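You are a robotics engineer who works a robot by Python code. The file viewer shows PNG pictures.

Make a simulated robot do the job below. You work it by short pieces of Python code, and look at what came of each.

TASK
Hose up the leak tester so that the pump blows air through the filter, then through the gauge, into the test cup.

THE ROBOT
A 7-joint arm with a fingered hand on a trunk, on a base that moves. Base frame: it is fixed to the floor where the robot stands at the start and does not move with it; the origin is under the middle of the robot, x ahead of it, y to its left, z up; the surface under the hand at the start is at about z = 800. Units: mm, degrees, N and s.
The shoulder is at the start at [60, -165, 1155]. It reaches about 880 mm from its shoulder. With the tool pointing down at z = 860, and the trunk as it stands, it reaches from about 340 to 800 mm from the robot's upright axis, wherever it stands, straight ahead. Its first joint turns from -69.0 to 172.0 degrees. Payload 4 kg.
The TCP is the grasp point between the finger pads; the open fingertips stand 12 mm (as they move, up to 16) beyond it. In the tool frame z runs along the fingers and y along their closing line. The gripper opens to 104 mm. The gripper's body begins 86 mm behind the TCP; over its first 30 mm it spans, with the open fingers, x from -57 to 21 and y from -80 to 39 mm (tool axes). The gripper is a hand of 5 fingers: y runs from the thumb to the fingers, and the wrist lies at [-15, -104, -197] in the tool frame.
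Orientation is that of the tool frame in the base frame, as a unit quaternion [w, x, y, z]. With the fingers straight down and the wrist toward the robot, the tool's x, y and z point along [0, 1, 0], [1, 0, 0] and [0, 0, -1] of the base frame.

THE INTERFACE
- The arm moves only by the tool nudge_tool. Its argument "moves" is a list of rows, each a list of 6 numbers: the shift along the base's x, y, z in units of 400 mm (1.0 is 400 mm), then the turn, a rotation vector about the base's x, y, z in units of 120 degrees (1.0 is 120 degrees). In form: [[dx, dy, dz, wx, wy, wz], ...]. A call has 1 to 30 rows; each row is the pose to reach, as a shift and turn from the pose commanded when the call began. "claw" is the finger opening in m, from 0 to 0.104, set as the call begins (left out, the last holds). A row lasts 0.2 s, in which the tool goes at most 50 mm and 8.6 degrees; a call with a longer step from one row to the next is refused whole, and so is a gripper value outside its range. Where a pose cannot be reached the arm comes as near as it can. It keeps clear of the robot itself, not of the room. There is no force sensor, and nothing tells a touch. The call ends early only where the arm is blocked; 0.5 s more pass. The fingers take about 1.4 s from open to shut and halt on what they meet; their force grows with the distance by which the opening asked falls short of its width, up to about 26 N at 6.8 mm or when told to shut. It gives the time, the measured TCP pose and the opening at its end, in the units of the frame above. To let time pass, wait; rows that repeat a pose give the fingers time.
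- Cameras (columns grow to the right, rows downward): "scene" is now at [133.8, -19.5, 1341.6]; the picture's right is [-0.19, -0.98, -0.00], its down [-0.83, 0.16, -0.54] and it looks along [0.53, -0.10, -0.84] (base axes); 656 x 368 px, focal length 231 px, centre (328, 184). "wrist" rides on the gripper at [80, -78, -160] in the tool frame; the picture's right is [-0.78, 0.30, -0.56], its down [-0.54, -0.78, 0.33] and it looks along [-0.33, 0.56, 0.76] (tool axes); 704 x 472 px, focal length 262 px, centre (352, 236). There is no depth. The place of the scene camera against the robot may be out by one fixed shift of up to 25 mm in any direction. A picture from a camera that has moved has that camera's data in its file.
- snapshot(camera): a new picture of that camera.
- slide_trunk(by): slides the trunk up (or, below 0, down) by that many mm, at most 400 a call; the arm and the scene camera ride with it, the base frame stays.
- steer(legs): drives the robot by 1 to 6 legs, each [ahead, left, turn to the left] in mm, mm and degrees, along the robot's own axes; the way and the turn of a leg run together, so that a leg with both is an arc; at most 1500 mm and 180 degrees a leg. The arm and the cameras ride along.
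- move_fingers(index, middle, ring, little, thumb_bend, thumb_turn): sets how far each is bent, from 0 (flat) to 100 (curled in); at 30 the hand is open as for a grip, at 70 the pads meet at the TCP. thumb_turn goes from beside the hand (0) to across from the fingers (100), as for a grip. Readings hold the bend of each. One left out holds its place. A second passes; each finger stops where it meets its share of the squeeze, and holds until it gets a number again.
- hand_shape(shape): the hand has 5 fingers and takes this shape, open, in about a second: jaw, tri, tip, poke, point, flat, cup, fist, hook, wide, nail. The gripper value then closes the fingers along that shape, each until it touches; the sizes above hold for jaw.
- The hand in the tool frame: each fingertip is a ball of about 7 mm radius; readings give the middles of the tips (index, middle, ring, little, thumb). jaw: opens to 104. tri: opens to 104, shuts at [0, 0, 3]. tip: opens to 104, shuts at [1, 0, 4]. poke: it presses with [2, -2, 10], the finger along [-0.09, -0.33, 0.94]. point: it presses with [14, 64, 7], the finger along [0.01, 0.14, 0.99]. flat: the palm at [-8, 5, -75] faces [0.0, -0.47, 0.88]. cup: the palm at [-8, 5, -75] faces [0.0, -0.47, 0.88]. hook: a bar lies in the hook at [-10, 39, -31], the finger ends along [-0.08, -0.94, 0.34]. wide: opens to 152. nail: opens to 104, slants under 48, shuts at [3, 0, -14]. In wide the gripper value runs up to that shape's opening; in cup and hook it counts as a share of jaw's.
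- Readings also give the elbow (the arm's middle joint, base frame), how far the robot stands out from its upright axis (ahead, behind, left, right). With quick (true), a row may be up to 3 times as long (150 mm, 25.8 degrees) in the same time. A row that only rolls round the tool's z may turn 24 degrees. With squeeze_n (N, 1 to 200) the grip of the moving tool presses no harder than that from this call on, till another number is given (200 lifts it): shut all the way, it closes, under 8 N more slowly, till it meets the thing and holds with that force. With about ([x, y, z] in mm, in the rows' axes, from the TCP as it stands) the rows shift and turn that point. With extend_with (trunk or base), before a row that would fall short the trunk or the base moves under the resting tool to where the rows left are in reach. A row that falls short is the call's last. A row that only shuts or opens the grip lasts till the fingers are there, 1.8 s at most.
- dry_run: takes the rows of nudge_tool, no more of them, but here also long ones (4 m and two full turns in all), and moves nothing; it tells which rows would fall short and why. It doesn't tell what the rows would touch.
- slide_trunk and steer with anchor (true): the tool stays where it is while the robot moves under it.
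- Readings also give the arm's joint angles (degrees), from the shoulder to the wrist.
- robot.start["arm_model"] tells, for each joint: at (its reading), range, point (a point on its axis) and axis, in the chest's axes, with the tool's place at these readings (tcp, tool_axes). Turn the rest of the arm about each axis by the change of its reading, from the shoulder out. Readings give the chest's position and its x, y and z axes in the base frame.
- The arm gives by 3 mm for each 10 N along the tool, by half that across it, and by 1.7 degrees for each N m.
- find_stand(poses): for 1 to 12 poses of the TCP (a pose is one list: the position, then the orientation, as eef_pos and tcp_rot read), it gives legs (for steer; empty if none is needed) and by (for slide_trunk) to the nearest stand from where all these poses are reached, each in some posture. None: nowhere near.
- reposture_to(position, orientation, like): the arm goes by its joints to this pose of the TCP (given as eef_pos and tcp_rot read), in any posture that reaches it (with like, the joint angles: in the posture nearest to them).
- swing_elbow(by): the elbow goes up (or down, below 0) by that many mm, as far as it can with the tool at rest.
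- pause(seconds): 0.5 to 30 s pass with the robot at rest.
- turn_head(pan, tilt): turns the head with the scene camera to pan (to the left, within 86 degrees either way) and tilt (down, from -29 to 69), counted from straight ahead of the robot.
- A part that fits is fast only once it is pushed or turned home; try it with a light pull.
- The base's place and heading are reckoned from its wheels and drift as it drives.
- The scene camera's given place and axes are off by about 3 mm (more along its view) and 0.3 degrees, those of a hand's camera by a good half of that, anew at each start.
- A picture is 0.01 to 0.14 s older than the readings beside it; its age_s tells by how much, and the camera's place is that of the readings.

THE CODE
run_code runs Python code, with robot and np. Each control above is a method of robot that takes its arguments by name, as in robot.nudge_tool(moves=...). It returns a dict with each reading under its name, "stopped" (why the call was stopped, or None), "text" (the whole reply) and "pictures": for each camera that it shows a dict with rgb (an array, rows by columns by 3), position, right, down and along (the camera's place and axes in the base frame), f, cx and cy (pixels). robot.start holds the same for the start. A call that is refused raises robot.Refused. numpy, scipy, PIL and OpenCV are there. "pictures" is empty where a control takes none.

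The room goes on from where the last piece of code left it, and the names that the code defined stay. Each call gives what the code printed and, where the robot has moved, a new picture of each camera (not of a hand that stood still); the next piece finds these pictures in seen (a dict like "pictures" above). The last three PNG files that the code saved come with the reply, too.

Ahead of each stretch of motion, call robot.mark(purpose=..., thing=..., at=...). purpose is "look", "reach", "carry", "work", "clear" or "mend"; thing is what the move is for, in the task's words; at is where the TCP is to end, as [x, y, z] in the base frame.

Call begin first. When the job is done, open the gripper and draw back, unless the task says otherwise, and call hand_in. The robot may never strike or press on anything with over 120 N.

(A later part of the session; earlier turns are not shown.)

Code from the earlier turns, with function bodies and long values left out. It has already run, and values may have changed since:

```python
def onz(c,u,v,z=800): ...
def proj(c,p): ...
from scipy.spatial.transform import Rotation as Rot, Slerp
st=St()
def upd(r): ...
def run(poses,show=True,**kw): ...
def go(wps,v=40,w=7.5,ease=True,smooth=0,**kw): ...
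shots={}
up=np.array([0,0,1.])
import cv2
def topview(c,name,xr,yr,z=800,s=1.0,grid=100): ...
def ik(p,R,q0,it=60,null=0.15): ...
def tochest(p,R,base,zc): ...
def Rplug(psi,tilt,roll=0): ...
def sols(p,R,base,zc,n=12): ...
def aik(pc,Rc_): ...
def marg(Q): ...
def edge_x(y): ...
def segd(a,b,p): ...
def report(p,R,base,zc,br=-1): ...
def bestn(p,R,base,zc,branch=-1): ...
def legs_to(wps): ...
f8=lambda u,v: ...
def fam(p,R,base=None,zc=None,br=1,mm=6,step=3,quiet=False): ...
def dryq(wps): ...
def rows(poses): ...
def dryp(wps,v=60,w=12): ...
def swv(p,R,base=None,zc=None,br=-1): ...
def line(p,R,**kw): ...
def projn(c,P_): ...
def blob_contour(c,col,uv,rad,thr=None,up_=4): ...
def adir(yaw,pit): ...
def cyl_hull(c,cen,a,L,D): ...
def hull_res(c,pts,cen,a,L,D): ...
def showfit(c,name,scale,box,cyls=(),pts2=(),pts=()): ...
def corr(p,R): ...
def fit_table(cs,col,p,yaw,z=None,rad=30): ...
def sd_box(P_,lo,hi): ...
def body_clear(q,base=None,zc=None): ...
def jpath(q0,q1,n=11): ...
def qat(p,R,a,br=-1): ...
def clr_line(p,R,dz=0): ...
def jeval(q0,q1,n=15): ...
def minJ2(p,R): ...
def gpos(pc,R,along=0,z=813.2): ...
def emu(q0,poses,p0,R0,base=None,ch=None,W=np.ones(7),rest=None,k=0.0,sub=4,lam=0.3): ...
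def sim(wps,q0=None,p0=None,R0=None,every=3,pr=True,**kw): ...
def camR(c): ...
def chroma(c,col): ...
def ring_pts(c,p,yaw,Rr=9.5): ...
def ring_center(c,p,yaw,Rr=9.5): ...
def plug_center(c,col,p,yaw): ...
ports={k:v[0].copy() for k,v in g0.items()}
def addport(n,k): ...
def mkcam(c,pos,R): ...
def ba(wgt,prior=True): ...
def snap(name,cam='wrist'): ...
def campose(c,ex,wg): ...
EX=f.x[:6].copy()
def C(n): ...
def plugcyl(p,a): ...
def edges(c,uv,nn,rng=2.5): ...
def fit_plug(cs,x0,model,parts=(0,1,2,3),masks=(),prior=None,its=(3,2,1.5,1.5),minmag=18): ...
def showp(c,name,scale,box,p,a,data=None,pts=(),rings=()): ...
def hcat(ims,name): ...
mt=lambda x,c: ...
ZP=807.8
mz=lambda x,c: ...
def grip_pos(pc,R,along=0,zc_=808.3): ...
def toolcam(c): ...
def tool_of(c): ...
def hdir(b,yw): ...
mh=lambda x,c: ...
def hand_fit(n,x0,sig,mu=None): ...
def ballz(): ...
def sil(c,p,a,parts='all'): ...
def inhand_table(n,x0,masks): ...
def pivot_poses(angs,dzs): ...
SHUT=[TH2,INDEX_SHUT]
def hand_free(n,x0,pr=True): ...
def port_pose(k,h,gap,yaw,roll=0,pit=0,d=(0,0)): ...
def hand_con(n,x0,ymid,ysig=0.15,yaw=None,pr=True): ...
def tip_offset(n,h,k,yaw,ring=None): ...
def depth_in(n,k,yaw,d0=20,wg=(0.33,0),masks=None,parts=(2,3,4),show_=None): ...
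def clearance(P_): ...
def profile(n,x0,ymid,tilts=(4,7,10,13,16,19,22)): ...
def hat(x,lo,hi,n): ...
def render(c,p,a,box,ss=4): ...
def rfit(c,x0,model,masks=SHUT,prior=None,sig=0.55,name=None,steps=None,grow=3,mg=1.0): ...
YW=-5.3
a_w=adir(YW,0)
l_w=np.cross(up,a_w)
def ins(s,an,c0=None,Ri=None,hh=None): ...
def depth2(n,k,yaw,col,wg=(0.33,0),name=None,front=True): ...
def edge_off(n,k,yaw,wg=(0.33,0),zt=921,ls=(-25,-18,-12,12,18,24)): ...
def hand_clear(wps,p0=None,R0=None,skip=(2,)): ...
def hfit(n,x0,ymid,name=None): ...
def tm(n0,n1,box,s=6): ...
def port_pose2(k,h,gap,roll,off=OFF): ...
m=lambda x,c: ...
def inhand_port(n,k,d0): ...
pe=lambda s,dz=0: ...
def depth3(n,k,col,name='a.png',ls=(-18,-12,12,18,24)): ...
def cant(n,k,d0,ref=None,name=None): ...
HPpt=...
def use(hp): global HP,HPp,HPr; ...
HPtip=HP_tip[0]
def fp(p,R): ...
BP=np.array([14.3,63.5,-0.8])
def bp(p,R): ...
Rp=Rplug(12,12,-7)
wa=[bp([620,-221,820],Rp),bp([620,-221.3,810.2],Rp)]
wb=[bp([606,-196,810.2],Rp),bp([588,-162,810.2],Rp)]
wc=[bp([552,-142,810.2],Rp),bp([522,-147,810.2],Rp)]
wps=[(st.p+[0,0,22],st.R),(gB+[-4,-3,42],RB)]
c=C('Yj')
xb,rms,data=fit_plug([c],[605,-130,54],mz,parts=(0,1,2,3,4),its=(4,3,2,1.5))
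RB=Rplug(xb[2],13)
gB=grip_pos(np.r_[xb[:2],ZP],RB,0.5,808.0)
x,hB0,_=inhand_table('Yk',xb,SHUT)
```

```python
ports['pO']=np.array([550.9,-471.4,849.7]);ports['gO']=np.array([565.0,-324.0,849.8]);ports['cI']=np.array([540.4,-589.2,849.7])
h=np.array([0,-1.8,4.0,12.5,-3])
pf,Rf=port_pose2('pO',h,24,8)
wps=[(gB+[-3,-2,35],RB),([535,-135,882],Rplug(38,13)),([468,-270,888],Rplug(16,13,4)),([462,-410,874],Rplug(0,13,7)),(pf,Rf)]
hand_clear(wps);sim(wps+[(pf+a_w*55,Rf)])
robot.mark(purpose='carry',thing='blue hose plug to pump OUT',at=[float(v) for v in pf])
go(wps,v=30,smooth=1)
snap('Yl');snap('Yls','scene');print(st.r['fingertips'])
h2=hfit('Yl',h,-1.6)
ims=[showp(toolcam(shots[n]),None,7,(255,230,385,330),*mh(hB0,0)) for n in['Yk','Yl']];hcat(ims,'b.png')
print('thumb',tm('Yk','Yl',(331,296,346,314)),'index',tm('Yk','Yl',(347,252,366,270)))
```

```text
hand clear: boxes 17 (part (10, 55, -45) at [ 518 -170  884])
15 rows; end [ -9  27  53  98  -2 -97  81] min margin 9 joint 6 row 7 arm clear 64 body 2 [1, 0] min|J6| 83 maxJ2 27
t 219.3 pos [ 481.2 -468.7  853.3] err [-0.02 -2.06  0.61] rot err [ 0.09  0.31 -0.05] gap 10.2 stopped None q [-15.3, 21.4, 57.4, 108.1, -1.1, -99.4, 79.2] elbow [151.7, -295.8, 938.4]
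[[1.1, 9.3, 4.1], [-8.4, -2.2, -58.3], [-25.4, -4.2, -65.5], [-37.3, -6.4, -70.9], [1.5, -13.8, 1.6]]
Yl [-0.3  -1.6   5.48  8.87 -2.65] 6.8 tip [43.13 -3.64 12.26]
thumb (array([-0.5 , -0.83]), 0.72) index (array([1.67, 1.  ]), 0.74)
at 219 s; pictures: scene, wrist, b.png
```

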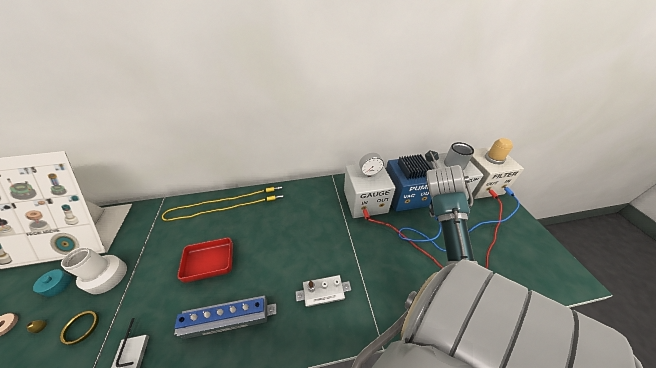

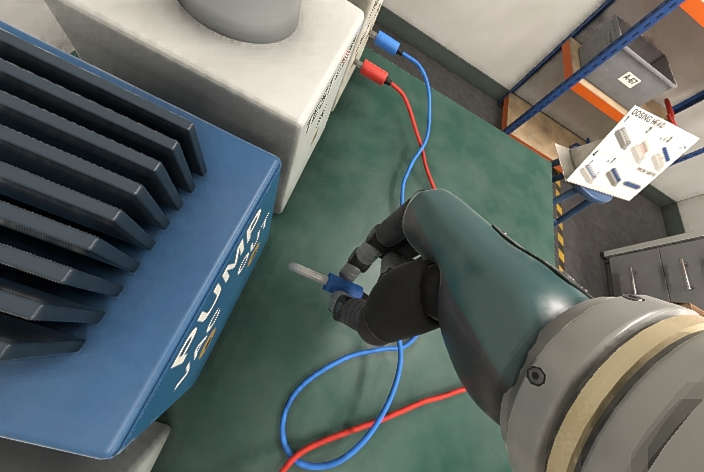

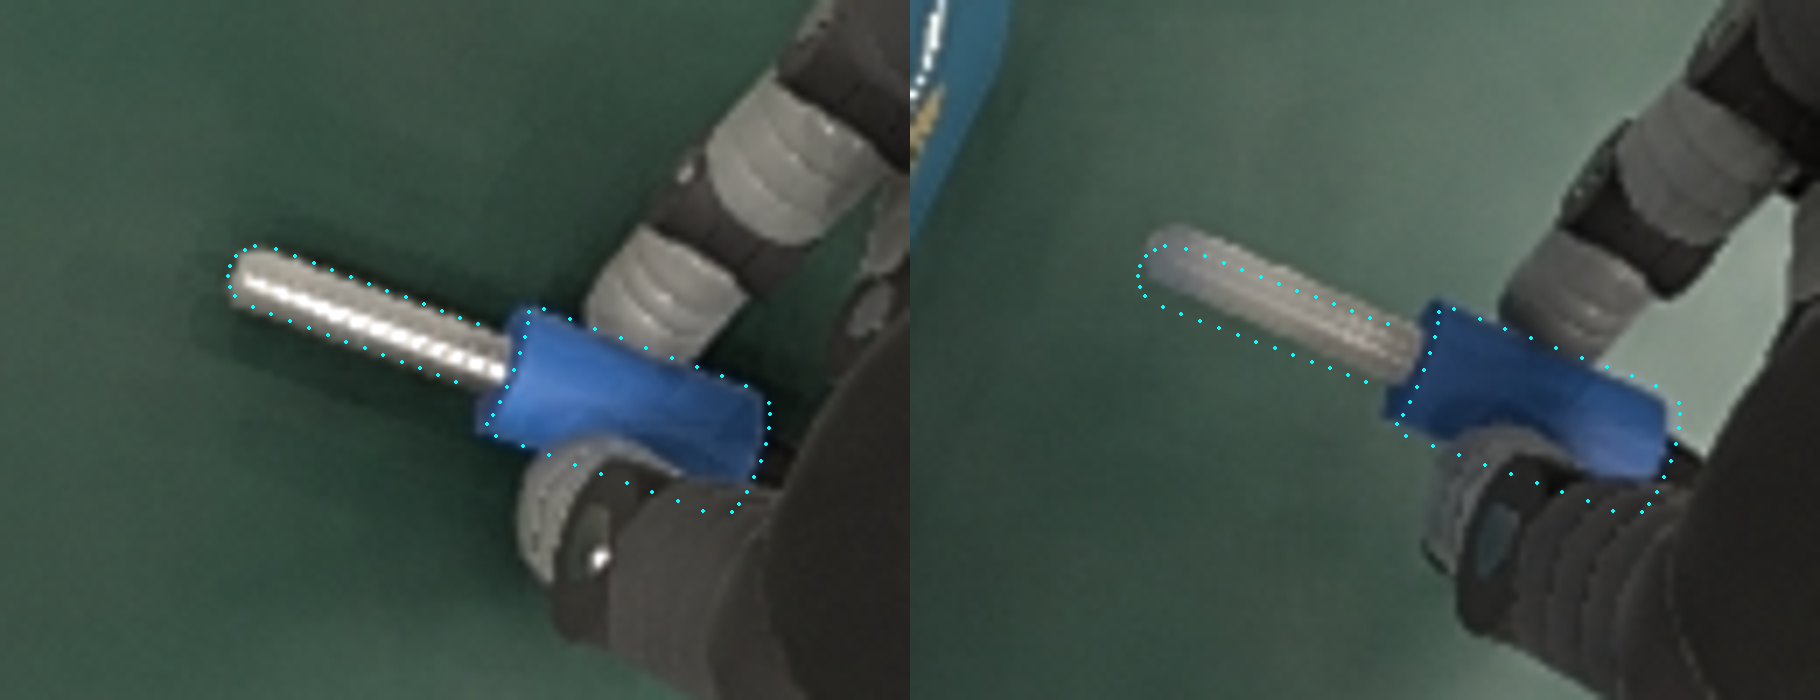

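```python
h=np.array([0,-1.7,4.7,10.2,-2.8])
c=C('Yl');ims=[]
for k in['pO','pV']:
    u,v=proj(c,ports[k]).astype(int);ims.append(showp(c,None,14,(u-25,v-25,u+25,v+25),None,None,rings=[(ports[k],YW)]))
    try:
        uv,dr,sd=ring_center(c,ports[k],YW,9.0);print(k,uv,proj(c,ports[k]),onz(c,*uv,849.7),ports[k],round(dr,2),round(sd,2))
    except Exception as e: print(e)
hcat(ims,'a.png')
print(*tip_offset('Yl',h,'pO',YW));print(C('Yl')['position']-campose(shots['Yl'],EX,(0,1))['position'])
print(proj(toolcam(shots['Yl']),h[:3]+44*hdir(*h[3:])),proj(toolcam(shots['Yl']),h2[:3]+44*hdir(*h2[3:])))
```

```text
pO [253.7  253.83] [253.83 253.27] [ 550.84 -471.    849.7 ] [ 550.9 -471.4  849.7] 0.07 0.24
pV [207.68 342.57] [207.32 343.3 ] [ 556.43 -411.31  849.7 ] [ 556.4  -410.93  850.26] -0.06 0.21
[25.01 -1.52  1.07] [-0.51  2.05]
[-0.59 -1.12  0.03]
[288.71 264.85] [289.11 264.6 ]
at 219 s; pictures: a.png
```

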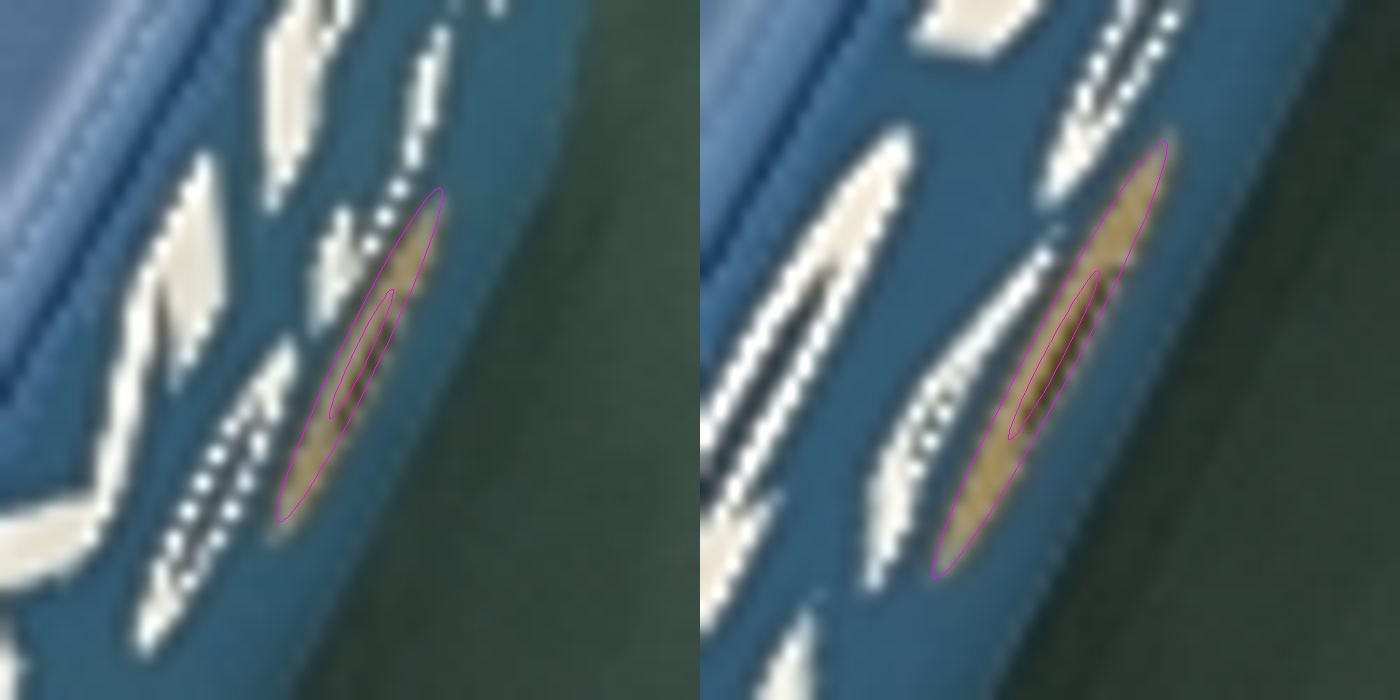

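```python
def aim(n,h,k,ring=None):
    "command-frame tip position on the port's mouth, and the orientation that lines the plug up"
    off,an=tip_offset(n,h,k,YW,ring);s=shots[n]
    tl=h[:3]+44*hdir(*h[3:]);tipc=s['cp']+s['cR'].apply(tl)
    mouth=tipc+a_w*off[0]-l_w*off[1]-up*off[2]
    a_now=tool_of(C(n))[1].apply(hdir(*h[3:]));R=Rot.align_vectors([a_w],[a_now])[0]*s['cR']
    print('tip offset',off,'angles',an);return mouth,R,tl
mouth,Ri,tl=aim('Yl',h,'pO',(253.7,253.83))
at=lambda d,t=0,z=0:(mouth+a_w*d+l_w*t+up*z-Ri.apply(tl),Ri)
hand_clear([at(26)],p0=at(0)[0],R0=Ri)
robot.mark(purpose='work',thing='blue hose plug into pump OUT',at=[float(v) for v in at(20)[0]])
run([at(d) for d in(-19,-11,-5,-1.5,1.5,4,5)])
snap('Ym');print(st.r['fingertips'])
ims=[showp(toolcam(shots[n]),None,7,(265,235,385,330),*mh(h,0)) for n in['Yl','Ym']];hcat(ims,'a.png')
```

```text
tip offset [24.93 -1.9   1.17] angles [-0.51  2.05]
hand clear: boxes 4 (part (10, 55, -45) at [ 532 -470  853]); tops 31 (part (0, -20, 3) at [ 532 -470  853])
t 221.2 pos [ 510.7 -468.9  852.6] err [-0.59 -0.97 -0.53] rot err [ 0.13  0.3  -0.06] gap 9.6 stopped None q [-11.1, 25.7, 54.0, 102.1, -2.4, -100.7, 79.2] elbow [182.5, -302.0, 948.0]
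[[0.3, 11.2, 3.7], [-7.9, -3.3, -57.6], [-24.8, -5.4, -64.4], [-37.0, -6.0, -68.9], [2.1, -13.3, 2.7]]
at 221 s; pictures: scene, wrist, a.png
```

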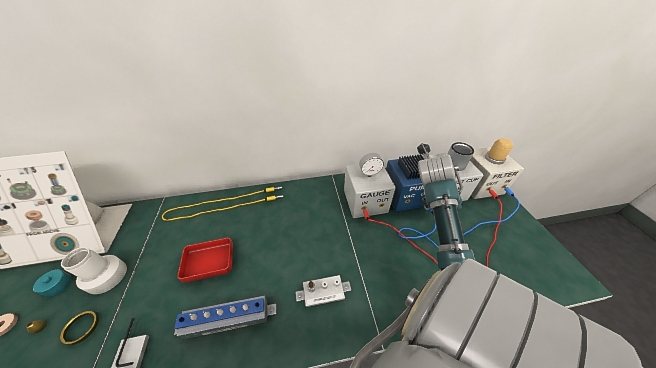

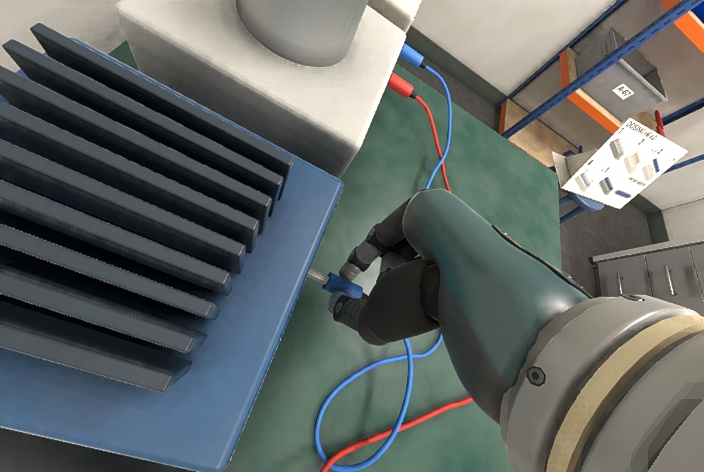

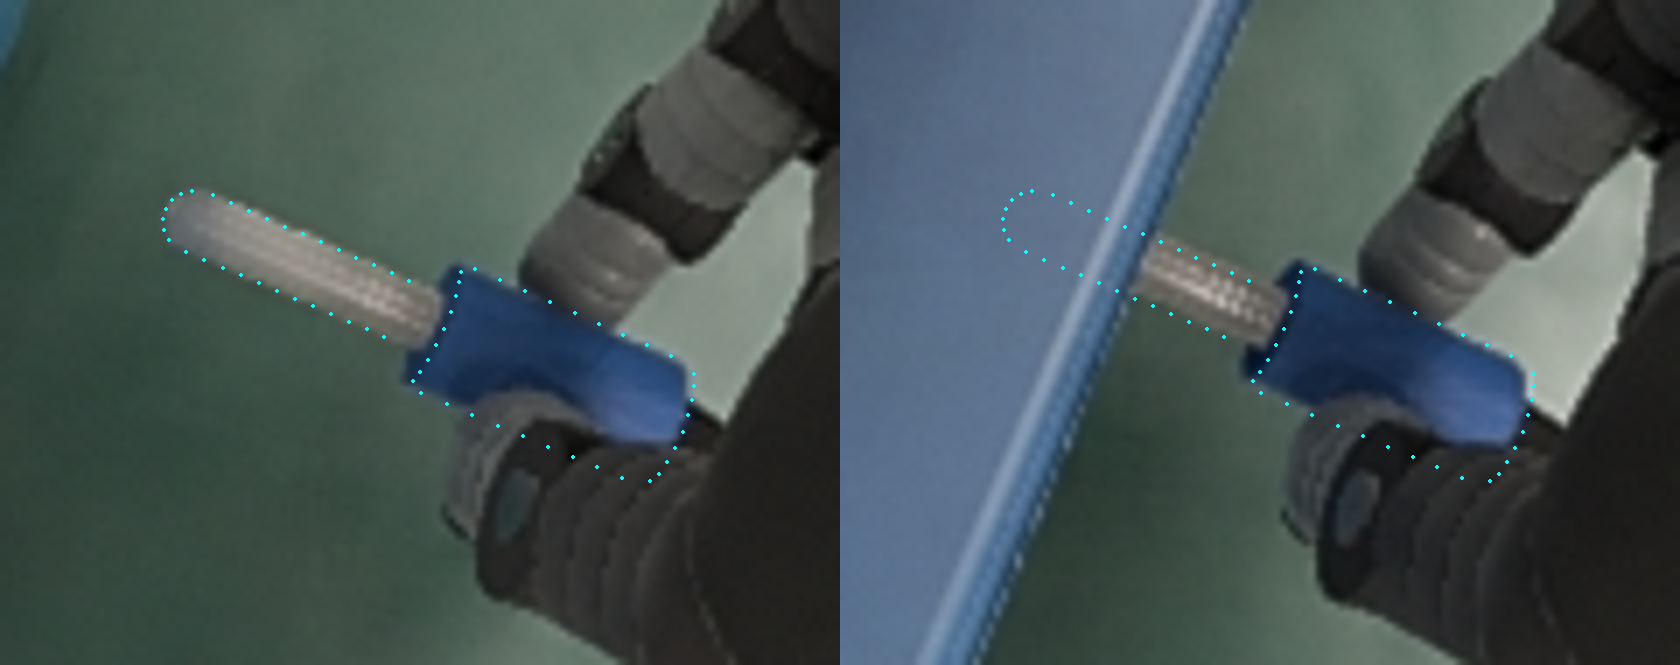

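```python
run([at(7.5),at(9)])
run([at(10,0.4),at(11,0.8,-0.1),at(13,1.2,-0.2)],claw=0,squeeze_n=26)
run([at(16,1.6,-0.3),at(20,1.8,-0.4),at(24,1.9,-0.5),at(27,2.1,-0.6),at(29.5,2.3,-0.7)])
snap('Yn');print(st.r['fingertips'])
WG=(0.33,0)
d=depth3('Yn','pO','b')
```

```text
t 222.5 pos [ 515.8 -470.2  854.1] err [ 0.52 -1.9   0.97] rot err [ 0.13  0.42 -0.05] gap 9.7 stopped None q [-10.4, 26.3, 53.5, 101.2, -2.6, -100.7, 79.4] elbow [188.4, -303.0, 946.2]
t 223.6 pos [ 520.2 -469.4  853.9] err [ 0.83 -1.93  0.97] rot err [ 0.02  0.32 -0.18] gap 7.5 stopped None q [-9.9, 26.7, 53.1, 100.7, -2.9, -100.7, 79.6] elbow [192.4, -304.8, 949.2]
t 225.1 pos [ 533.  -471.8  858.9] err [-2.9  -3.9   6.47] rot err [-0.16  0.59 -0.53] gap 4.6 stopped None q [-8.2, 29.1, 51.6, 97.5, -2.8, -100.8, 80.3] elbow [206.8, -310.0, 951.8]
[[1.7, 4.6, 3.0], [-7.9, -1.7, -57.7], [-24.7, -4.6, -64.6], [-36.9, -6.1, -70.3], [-6.3, -5.1, -0.1]]
Yn pO depth by front (13.2, 3.4) by tail (32.0, 1.42)
  edge (array([-2.4, -1.1, -5. , -0.4, -0.9]), -1.05, np.float64(38.9)) -> depth 23.5
at 225 s; pictures: scene, wrist, a.png
```

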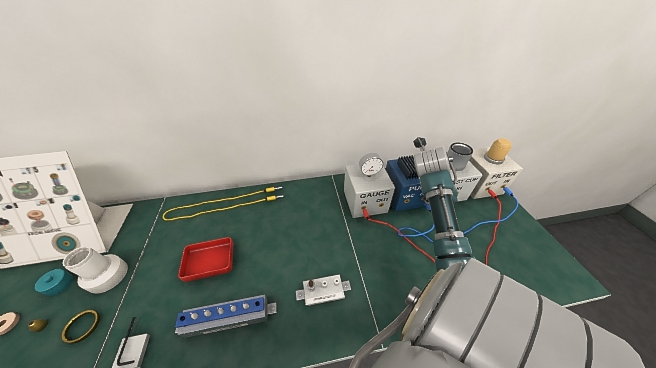

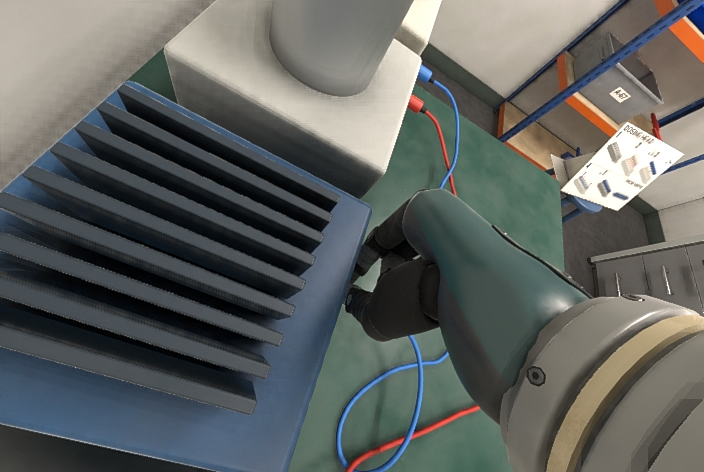

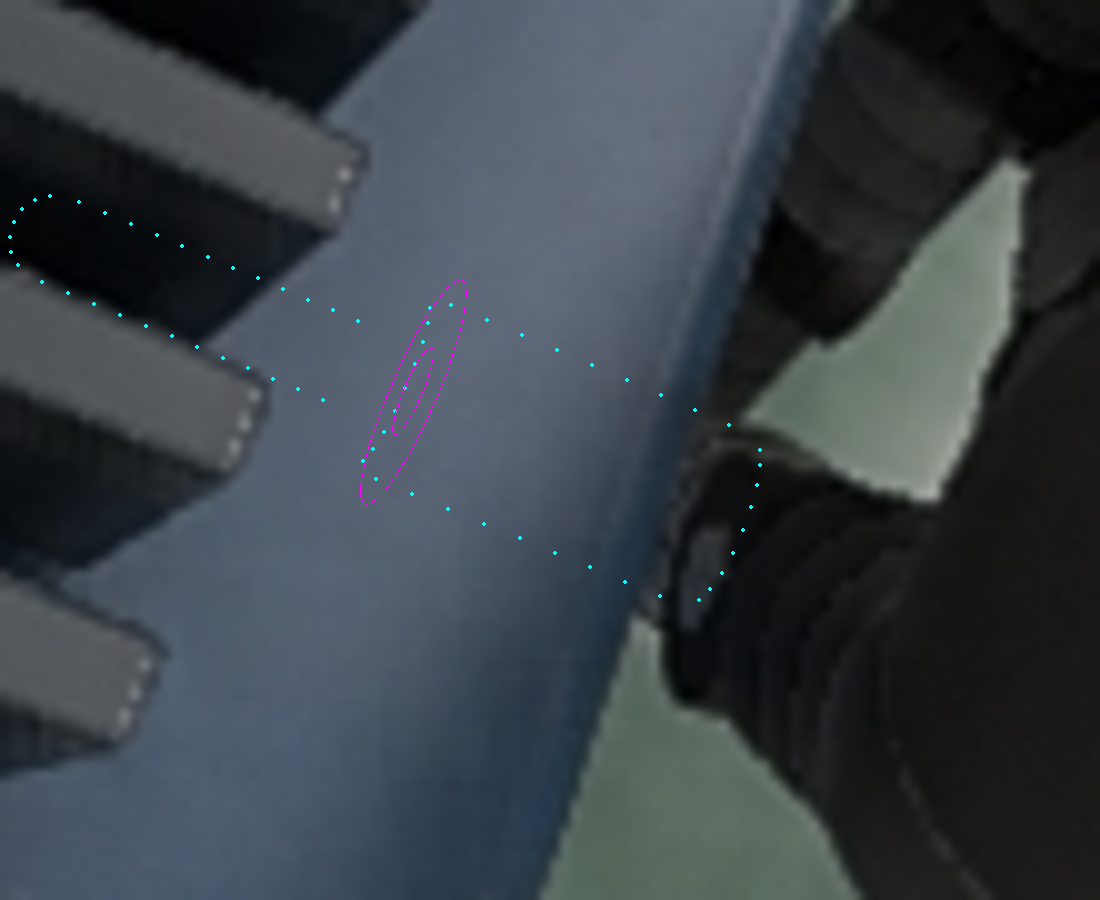

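```python
robot.mark(purpose='mend',thing='blue hose plug in pump OUT, pinch slipped',at=[float(v) for v in at(17)[0]])
run([at(27,1,4),at(25,0,7),at(22,0,8),at(19,0,8),at(17,0,7)],claw=0.022)
snap('Yo');print(st.r['fingertips'])
d=depth3('Yo','pO','b')
```

```text
t 226.5 pos [ 523.3 -470.2  860.3] err [ 0.06 -1.17  0.17] rot err [ 0.01  0.31 -0.07] gap 24.2 stopped None q [-9.7, 27.7, 52.8, 100.4, -2.2, -101.4, 79.7] elbow [195.0, -308.2, 948.7]
[[0.2, 18.1, 4.6], [-9.0, -4.1, -45.8], [-25.2, -7.4, -56.2], [-37.0, -7.6, -62.4], [-0.1, -18.4, 3.2]]
Yo pO depth by front (12.4, 10.77) by tail (12.9, 37.88)
  edge (array([-5. ,  2.6,  2.6,  0.5, -4.5]), 0.55, np.float64(29.8)) -> depth 11.9
at 226 s; pictures: scene, wrist, a.png
```

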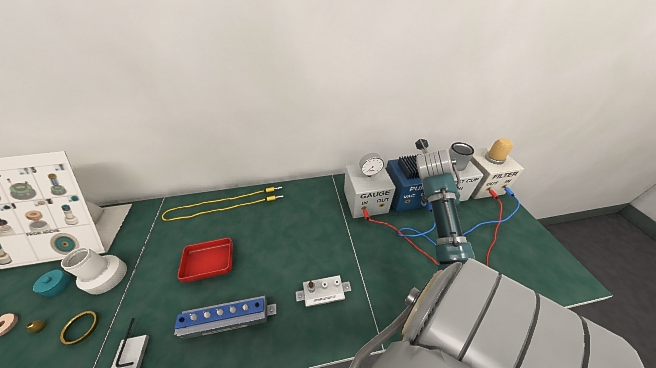

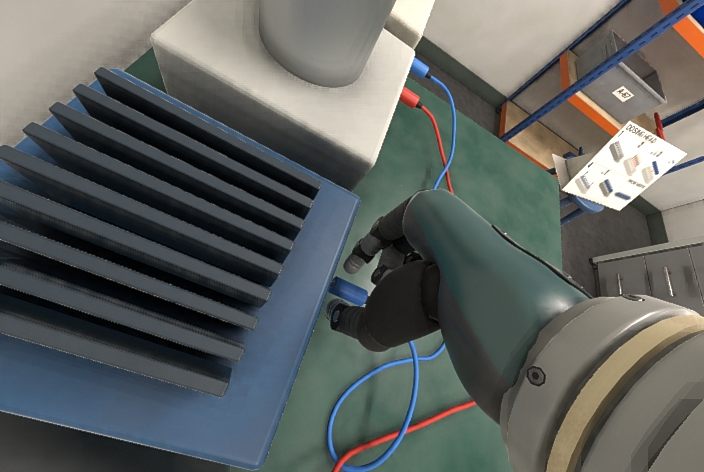

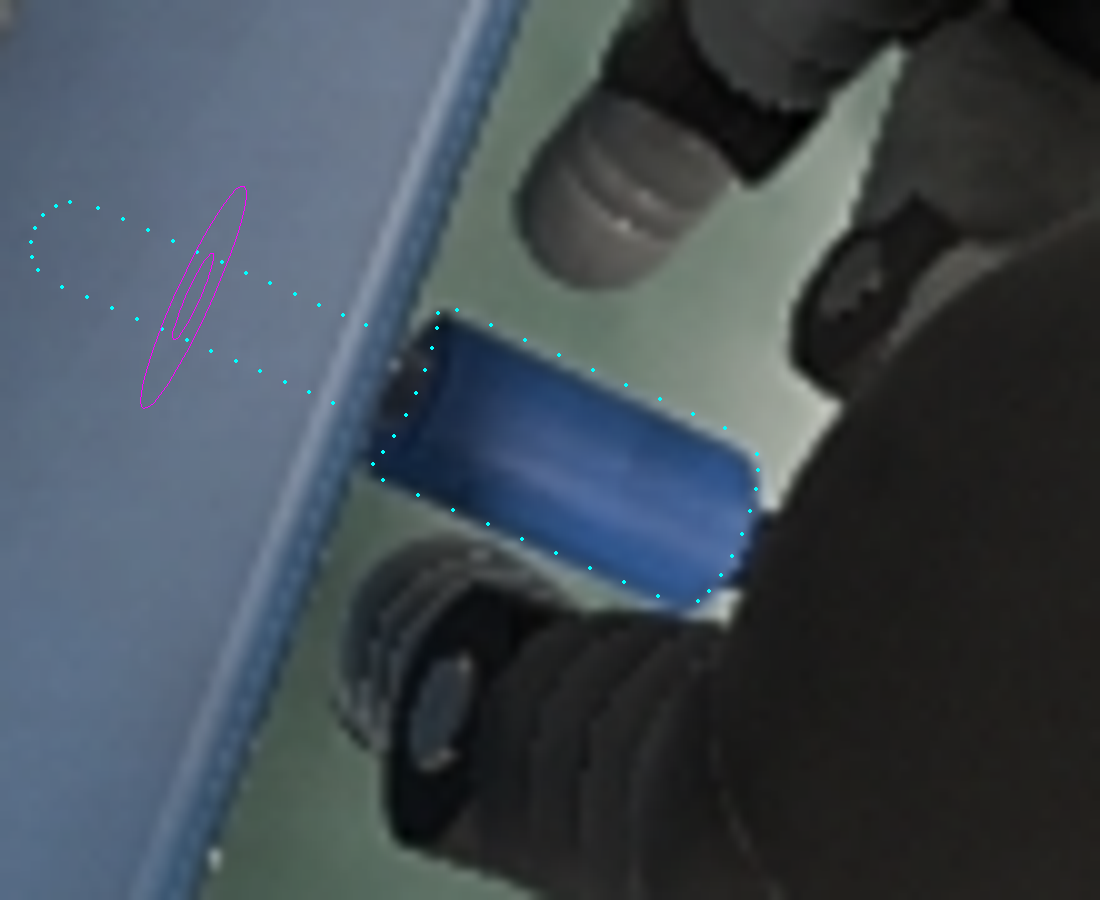

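```python
hp=inhand_port('Yo','pO',12.8);s=shots['Yo']
pc_cmd=s['cp']+s['cR'].apply(hp)     # plug middle in the command frame
print(pc_cmd, mouth+a_w*(12.8-44))
pc_cmd=0.5*(pc_cmd+mouth+a_w*(12.8-44))
Rg=port_pose('pO',np.array([0,0,0,14,0]),0,YW,6)[1]
pg=pc_cmd-Rg.apply([0.8,-0.3,2.2])
run([(0.5*(st.p+pg),Slerp([0,1],Rot.concatenate([st.R,Rg]))([.5])[0]),(pg,Rg)],claw=0.022)
run([(pg,Rg)],claw=0,squeeze_n=26)
snap('Yp');print(st.r['fingertips'])
robot.mark(purpose='work',thing='blue hose plug home into pump OUT',at=[float(v) for v in pg+a_w*7])
run([(pg+a_w*s+l_w*t,Rg) for s,t in[(2.5,0.5),(5,1.0),(8,1.4),(10.5,1.6)]])
snap('Yq');print(st.r['fingertips'])
for n in['Yp','Yq']: o=depth2(n,'pO',YW,'b',name='a.png');cant(n,'pO',o[4][0])
ims=[showp(toolcam(shots[n]),None,7,(275,235,385,330),None,None) for n in['Yp','Yq']];hcat(ims,'b.png')
```

```text
Yo depth, side [14.65  0.91] 0.91 in hand [-4.96  0.11 10.16]
[ 520.35 -467.22  849.35] [ 520.19 -466.47  848.93]
t 227.3 pos [ 519.8 -467.8  852. ] err [ 0.88 -0.57  0.96] rot err [-0.25  0.24  0.  ] gap 24.1 stopped None q [-12.6, 24.0, 53.3, 103.8, -3.1, -95.1, 80.2] elbow [171.6, -298.5, 939.6]
t 228.8 pos [ 519.7 -468.8  850.9] err [ 0.78 -1.57 -0.14] rot err [-0.35  0.14 -0.13] gap 9.1 stopped None q [-12.6, 23.9, 53.3, 103.8, -3.1, -95.1, 80.2] elbow [171.6, -298.5, 939.6]
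[[1.8, 10.2, 4.3], [-9.6, -4.3, -51.7], [-23.6, -8.2, -59.9], [-36.2, -7.8, -65.9], [0.0, -11.2, 1.2]]
t 229.9 pos [ 525.6 -468.9  851.9] err [-3.93 -2.3   0.86] rot err [-0.09  0.47 -0.2 ] gap 8.3 stopped None q [-11.3, 25.0, 52.4, 101.9, -3.6, -95.1, 80.4] elbow [181.6, -296.8, 939.5]
[[1.8, 10.2, 4.3], [-9.5, -1.9, -59.2], [-24.6, -5.0, -65.2], [-37.3, -5.8, -70.0], [-1.5, -10.6, 2.3]]
Yp pO depth by front (11.8, 20.32) by tail (11.0, 24.31)
Yp pO: side at mouth -0.27 at body 0.53 yaw -1.4 rms 0.77
Yq pO depth by front (21.9, 10.8) by tail (16.8, 32.11)
Yq pO: side at mouth -0.53 at body 0.05 yaw -1.2 rms 0.01
at 230 s; pictures: scene, wrist, a.png, b.png
```

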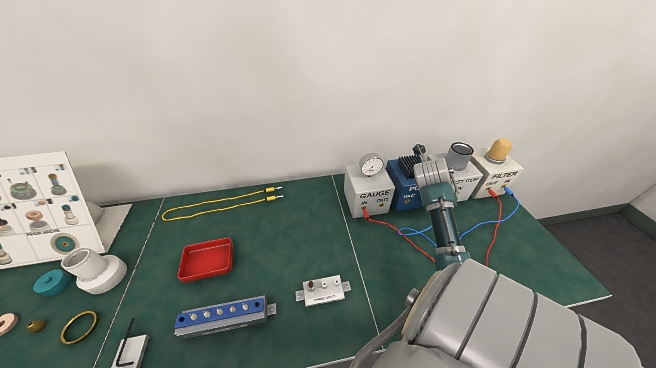

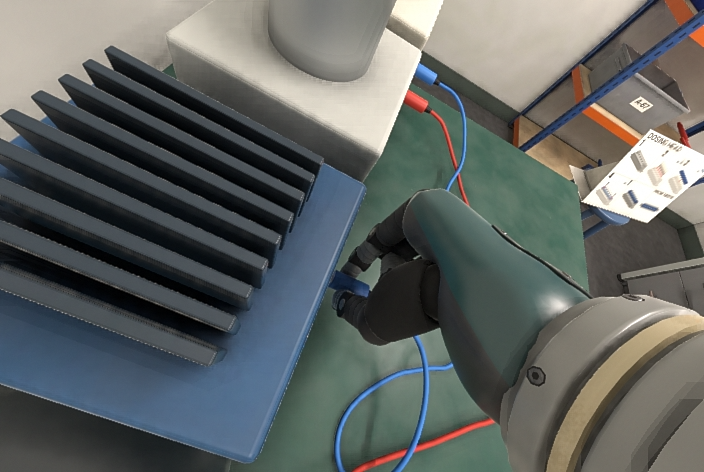

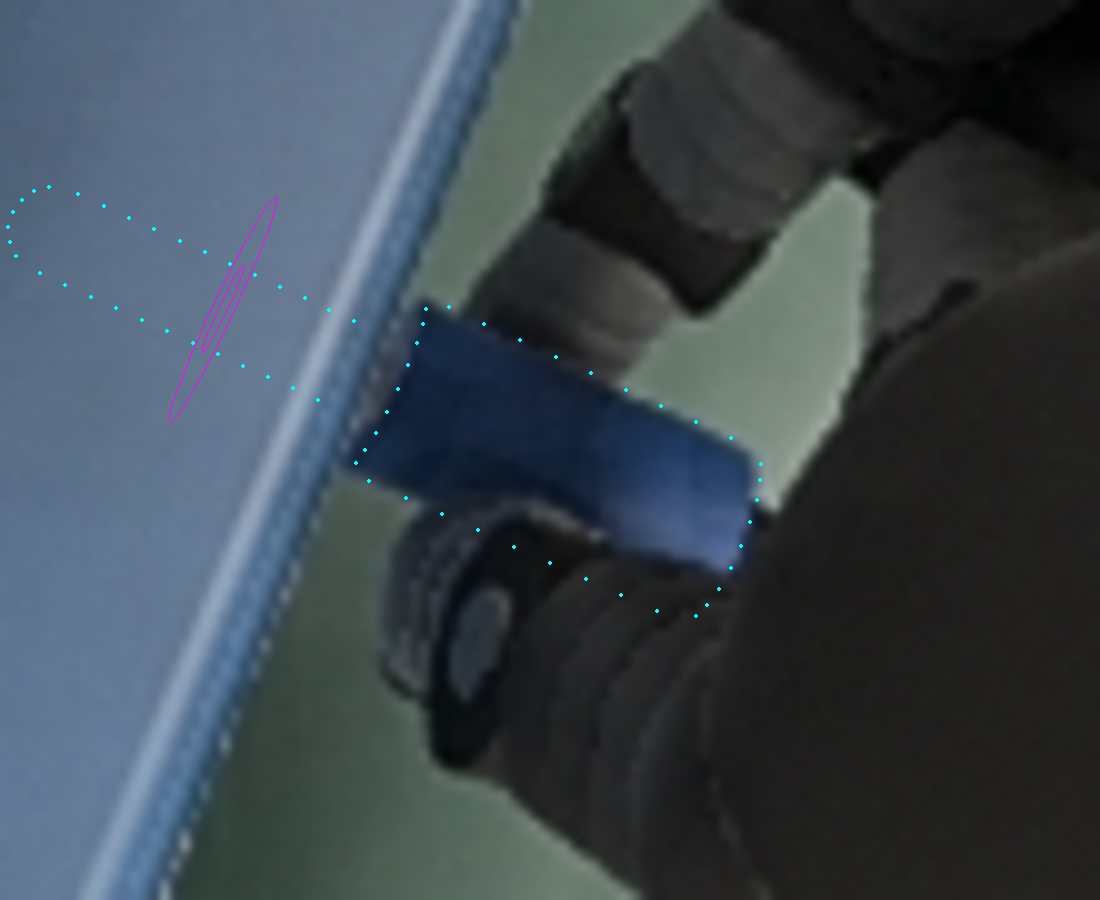

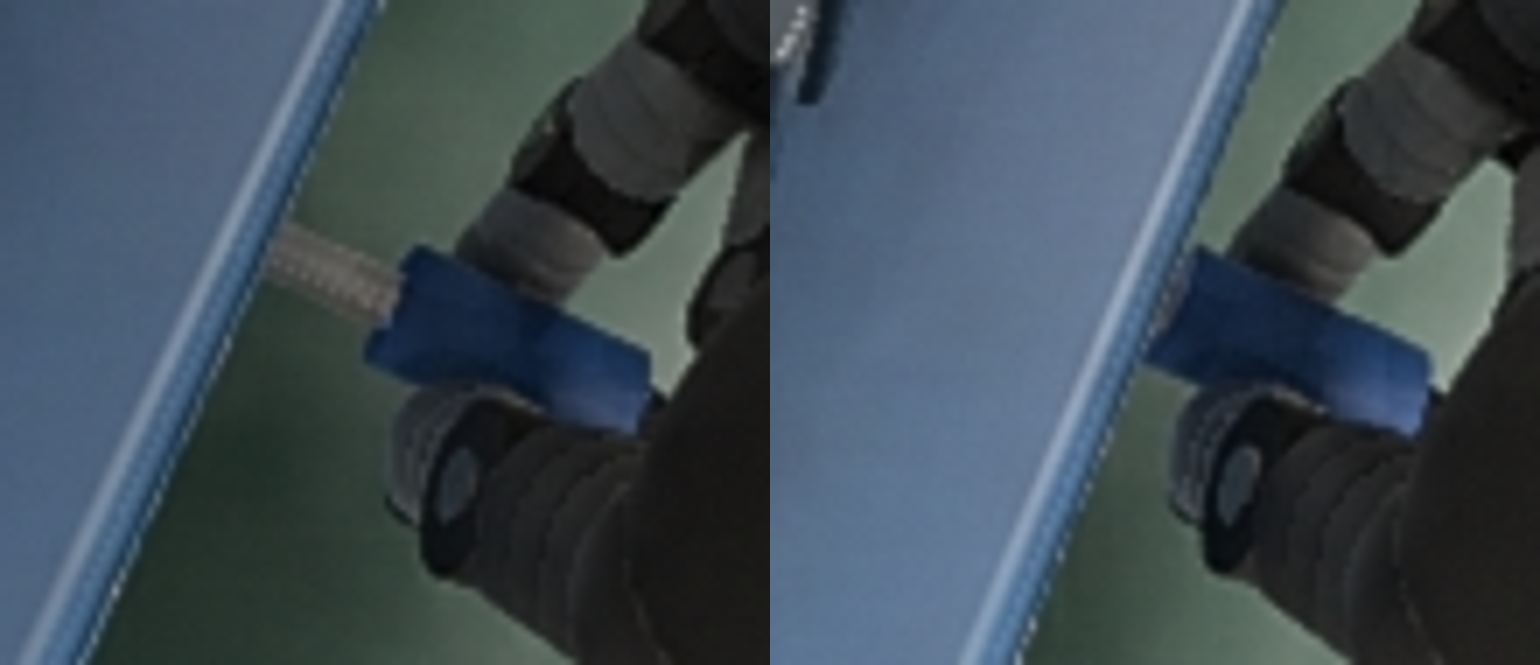

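```python
run([(pg+a_w*s+l_w*t-up*z,Rg) for s,t,z in[(13,1.8,.1),(16,2.1,.3),(18,2.3,.5)]])
snap('Yr');print(st.r['fingertips'])
o=depth2('Yr','pO',YW,'b',name='a.png');cant('Yr','pO',o[4][0])
def edge_off(n,k,yaw,wg=(0.33,0),zt=921,ls=(-25,-18,-12,12,18,24)):
    c=campose(shots[n],EX,wg);a_=adir(yaw,0);l=np.cross(up,a_)
    im=np.asarray(c['rgb']).astype('f4');g=im[...,2]-im[...,1] if k[0]=='p' else im[...,0];ds=np.arange(-4,4,0.05);o=[]
    for s in ls:
        P_=ports[k]+s*l+ds[:,None]*a_;P_[:,2]=zt;q=projn(c,P_)
        v=cv2.remap(g,(q[None,:,0]-.5).astype('f4'),(q[None,:,1]-.5).astype('f4'),cv2.INTER_LINEAR)[0]
        thr=v[:15].mean()+(0.5 if k[0]=='p' else 0.35)*(v[-20:].mean()-v[:15].mean());o.append(ds[np.argmax(v>thr)])
    return np.round(o,1),round(float(np.median(o)),2),round((c['position']-ports[k])@a_,1)
for n in['Ym','Yo','Yp','Yq','Yr']: print(n,edge_off(n,'pO',YW,ls=(20,26,32,38,44,50)),depth2(n,'pO',YW,'b')[4])
```

```text
t 230.9 pos [ 533.3 -468.8  850.5] err [-3.76 -2.2  -0.04] rot err [-0.17  0.71 -0.43] gap 8.3 stopped None q [-10.3, 25.6, 51.9, 100.6, -4.0, -95.1, 80.6] elbow [188.3, -297.6, 944.4]
[[1.4, 11.0, 3.9], [-9.5, -1.9, -59.2], [-24.5, -5.6, -65.9], [-37.3, -5.8, -70.0], [-1.5, -10.6, 2.3]]
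Yr pO depth by front (19.7, 10.83) by tail (24.4, 29.22)
Yr pO: side at mouth 0.94 at body 1.05 yaw -0.3 rms 0.00
Ym pO depth by front (7.0, 20.54) by tail (7.3, 29.83)
Ym (array([0.7, 0.6, 0.8, 0.8, 0.8, 0.9]), 0.8, np.float64(16.7)) (7.3, 29.83)
Yo pO depth by front (12.4, 10.77) by tail (12.9, 37.88)
Yo (array([-4. ,  0.8,  0.9,  0.8,  0.7,  0.8]), 0.8, np.float64(29.8)) (12.9, 37.88)
Yp pO depth by front (11.8, 20.32) by tail (11.0, 24.31)
Yp (array([ 0. , -0.2,  0. , -0. , -0. , -0.1]), -0.0, np.float64(8.8)) (11.0, 24.31)
Yq pO depth by front (21.9, 10.8) by tail (16.8, 32.11)
Yq (array([-3.8, -3.3, -1.2, -1.2, -1.2, -1. ]), -1.2, np.float64(16.7)) (16.8, 32.11)
Yr pO depth by front (19.7, 10.83) by tail (24.4, 29.22)
Yr (array([-0.3, -1.6,  0.6,  0.7,  0.6,  0.6]), 0.62, np.float64(24.9)) (24.4, 29.22)
at 231 s; pictures: scene, wrist, a.png
```

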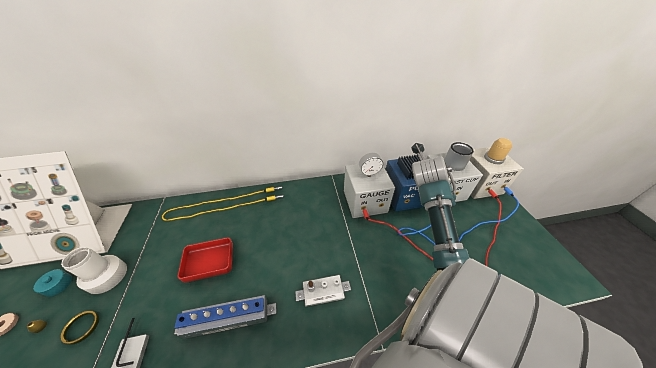

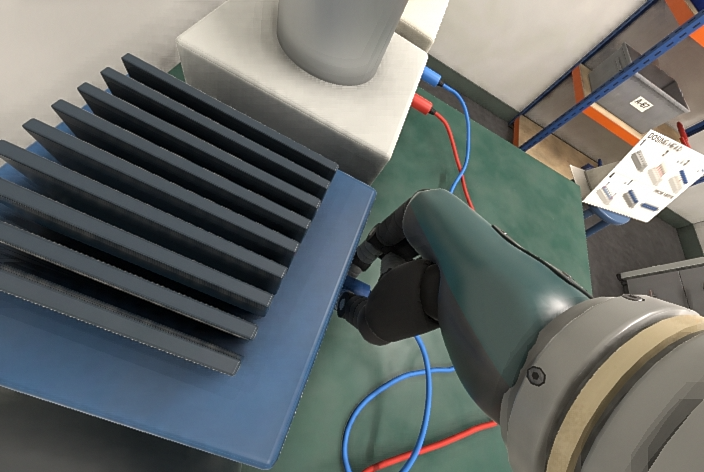

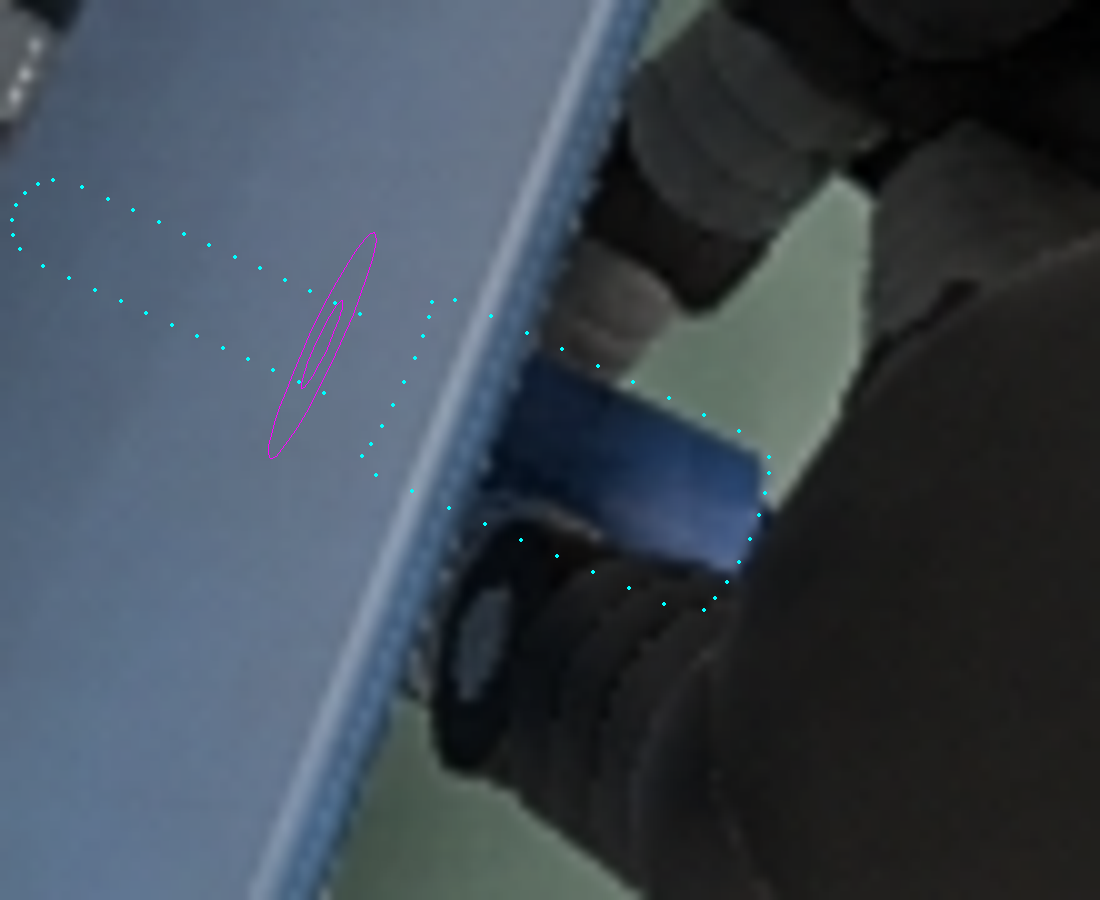

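```python
run([(pg+a_w*s+l_w*t-up*z,Rg) for s,t,z in[(20.5,2.1,.5),(23,2.1,.5),(25.5,2.2,.6)]])
snap('Ys');print(st.r['fingertips'],st.r['chest position'])
o=depth2('Ys','pO',YW,'b',name='a.png');print(edge_off('Ys','pO',YW,ls=(32,38,44,50,56)))
```

```text
t 231.8 pos [ 539.7 -469.6  848.9] err [-4.82 -2.21 -1.54] rot err [-0.17  0.71 -0.43] gap 8.4 stopped None q [-9.3, 26.3, 51.3, 99.3, -4.2, -94.9, 80.7] elbow [193.3, -299.8, 943.3]
[[1.4, 11.0, 3.9], [-9.5, -1.9, -59.2], [-24.6, -4.3, -66.5], [-37.3, -5.8, -70.0], [-1.5, -10.6, 2.3]] [13.0, -26.4, 1239.8]
Ys pO depth by front (12.2, 7.87) by tail (30.7, 27.3)
(array([0.3, 0.4, 0.5, 0.5, 0.6]), 0.55, np.float64(31.1))
at 232 s; pictures: scene, wrist, a.png
```

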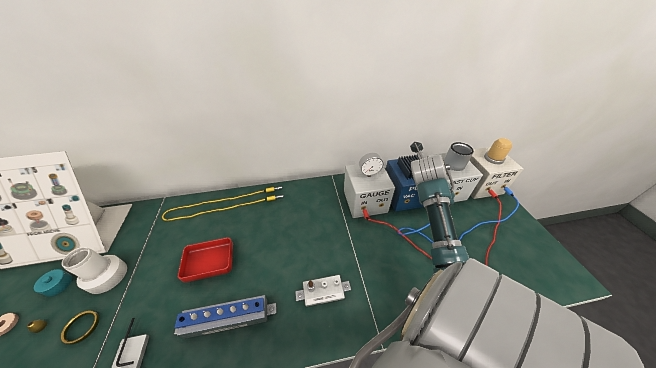

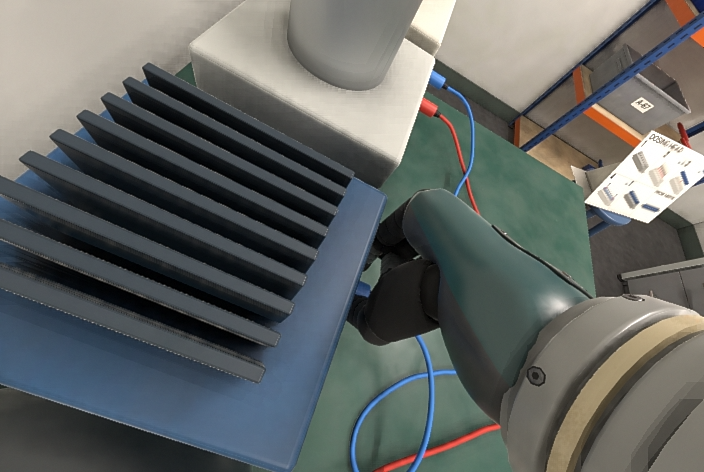

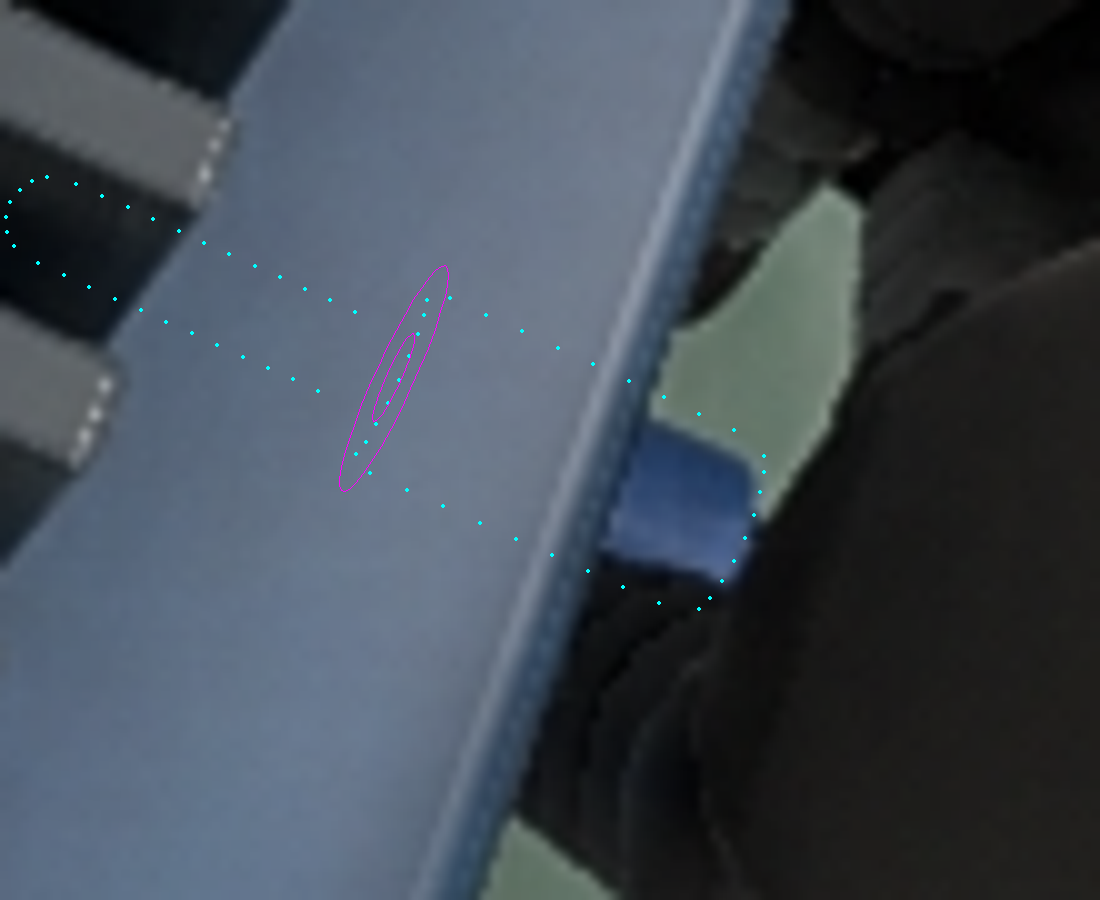

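```python
run([(pg+a_w*s+l_w*t-up*z,Rg) for s,t,z in[(27.5,2.2,.6),(29,2.2,.6)]])
snap('Yt');print(st.r['fingertips'],st.r['chest position'])
o=depth2('Yt','pO',YW,'b');print(edge_off('Yt','pO',YW,ls=(32,38,44,50,56)))
run([(pg+a_w*s+l_w*t-up*z,Rg) for s,t,z in[(24,1.2,.4),(19,0.3,.2),(16.5,0,0.2)]])
snap('Yu');print(st.r['fingertips'],st.r['chest position'])
o=depth2('Yu','pO',YW,'b',name='a.png');print(edge_off('Yu','pO',YW,ls=(32,38,44,50,56)))
```

```text
t 232.5 pos [ 540.7 -469.4  851.3] err [-7.3  -1.69  0.86] rot err [-0.05  0.71 -0.42] gap 8.7 stopped None q [-8.8, 26.7, 51.0, 98.5, -4.3, -94.9, 80.7] elbow [198.1, -300.3, 945.4]
[[1.4, 11.0, 3.9], [-9.5, -1.9, -59.2], [-24.6, -4.3, -66.5], [-37.3, -5.8, -70.0], [-2.8, -10.5, 0.6]] [11.7, -26.3, 1240.0]
Yt pO depth by front (10.5, 11.3) by tail (31.0, 20.95)
(array([-0.2, -0.2, -0.2, -0.2, -0.2]), -0.15, np.float64(33.0))
t 233.6 pos [ 538.5 -470.   850.8] err [ 3.15 -1.25 -0.04] rot err [-0.26  0.23  0.12] gap 8.8 stopped None q [-10.7, 26.1, 51.7, 100.5, -3.2, -94.5, 81.0] elbow [187.8, -304.5, 944.5]
[[1.1, 9.5, 4.3], [-9.5, -1.9, -59.2], [-24.6, -4.3, -66.5], [-37.3, -5.8, -70.0], [0.4, -11.8, 2.0]] [17.5, -27.6, 1240.8]
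Yu pO depth by front (16.8, 9.2) by tail (29.7, 25.13)
(array([-0.2, -0.1, -0.1, -0. , -0. ]), -0.05, np.float64(27.6))
at 234 s; pictures: scene, wrist, a.png
```

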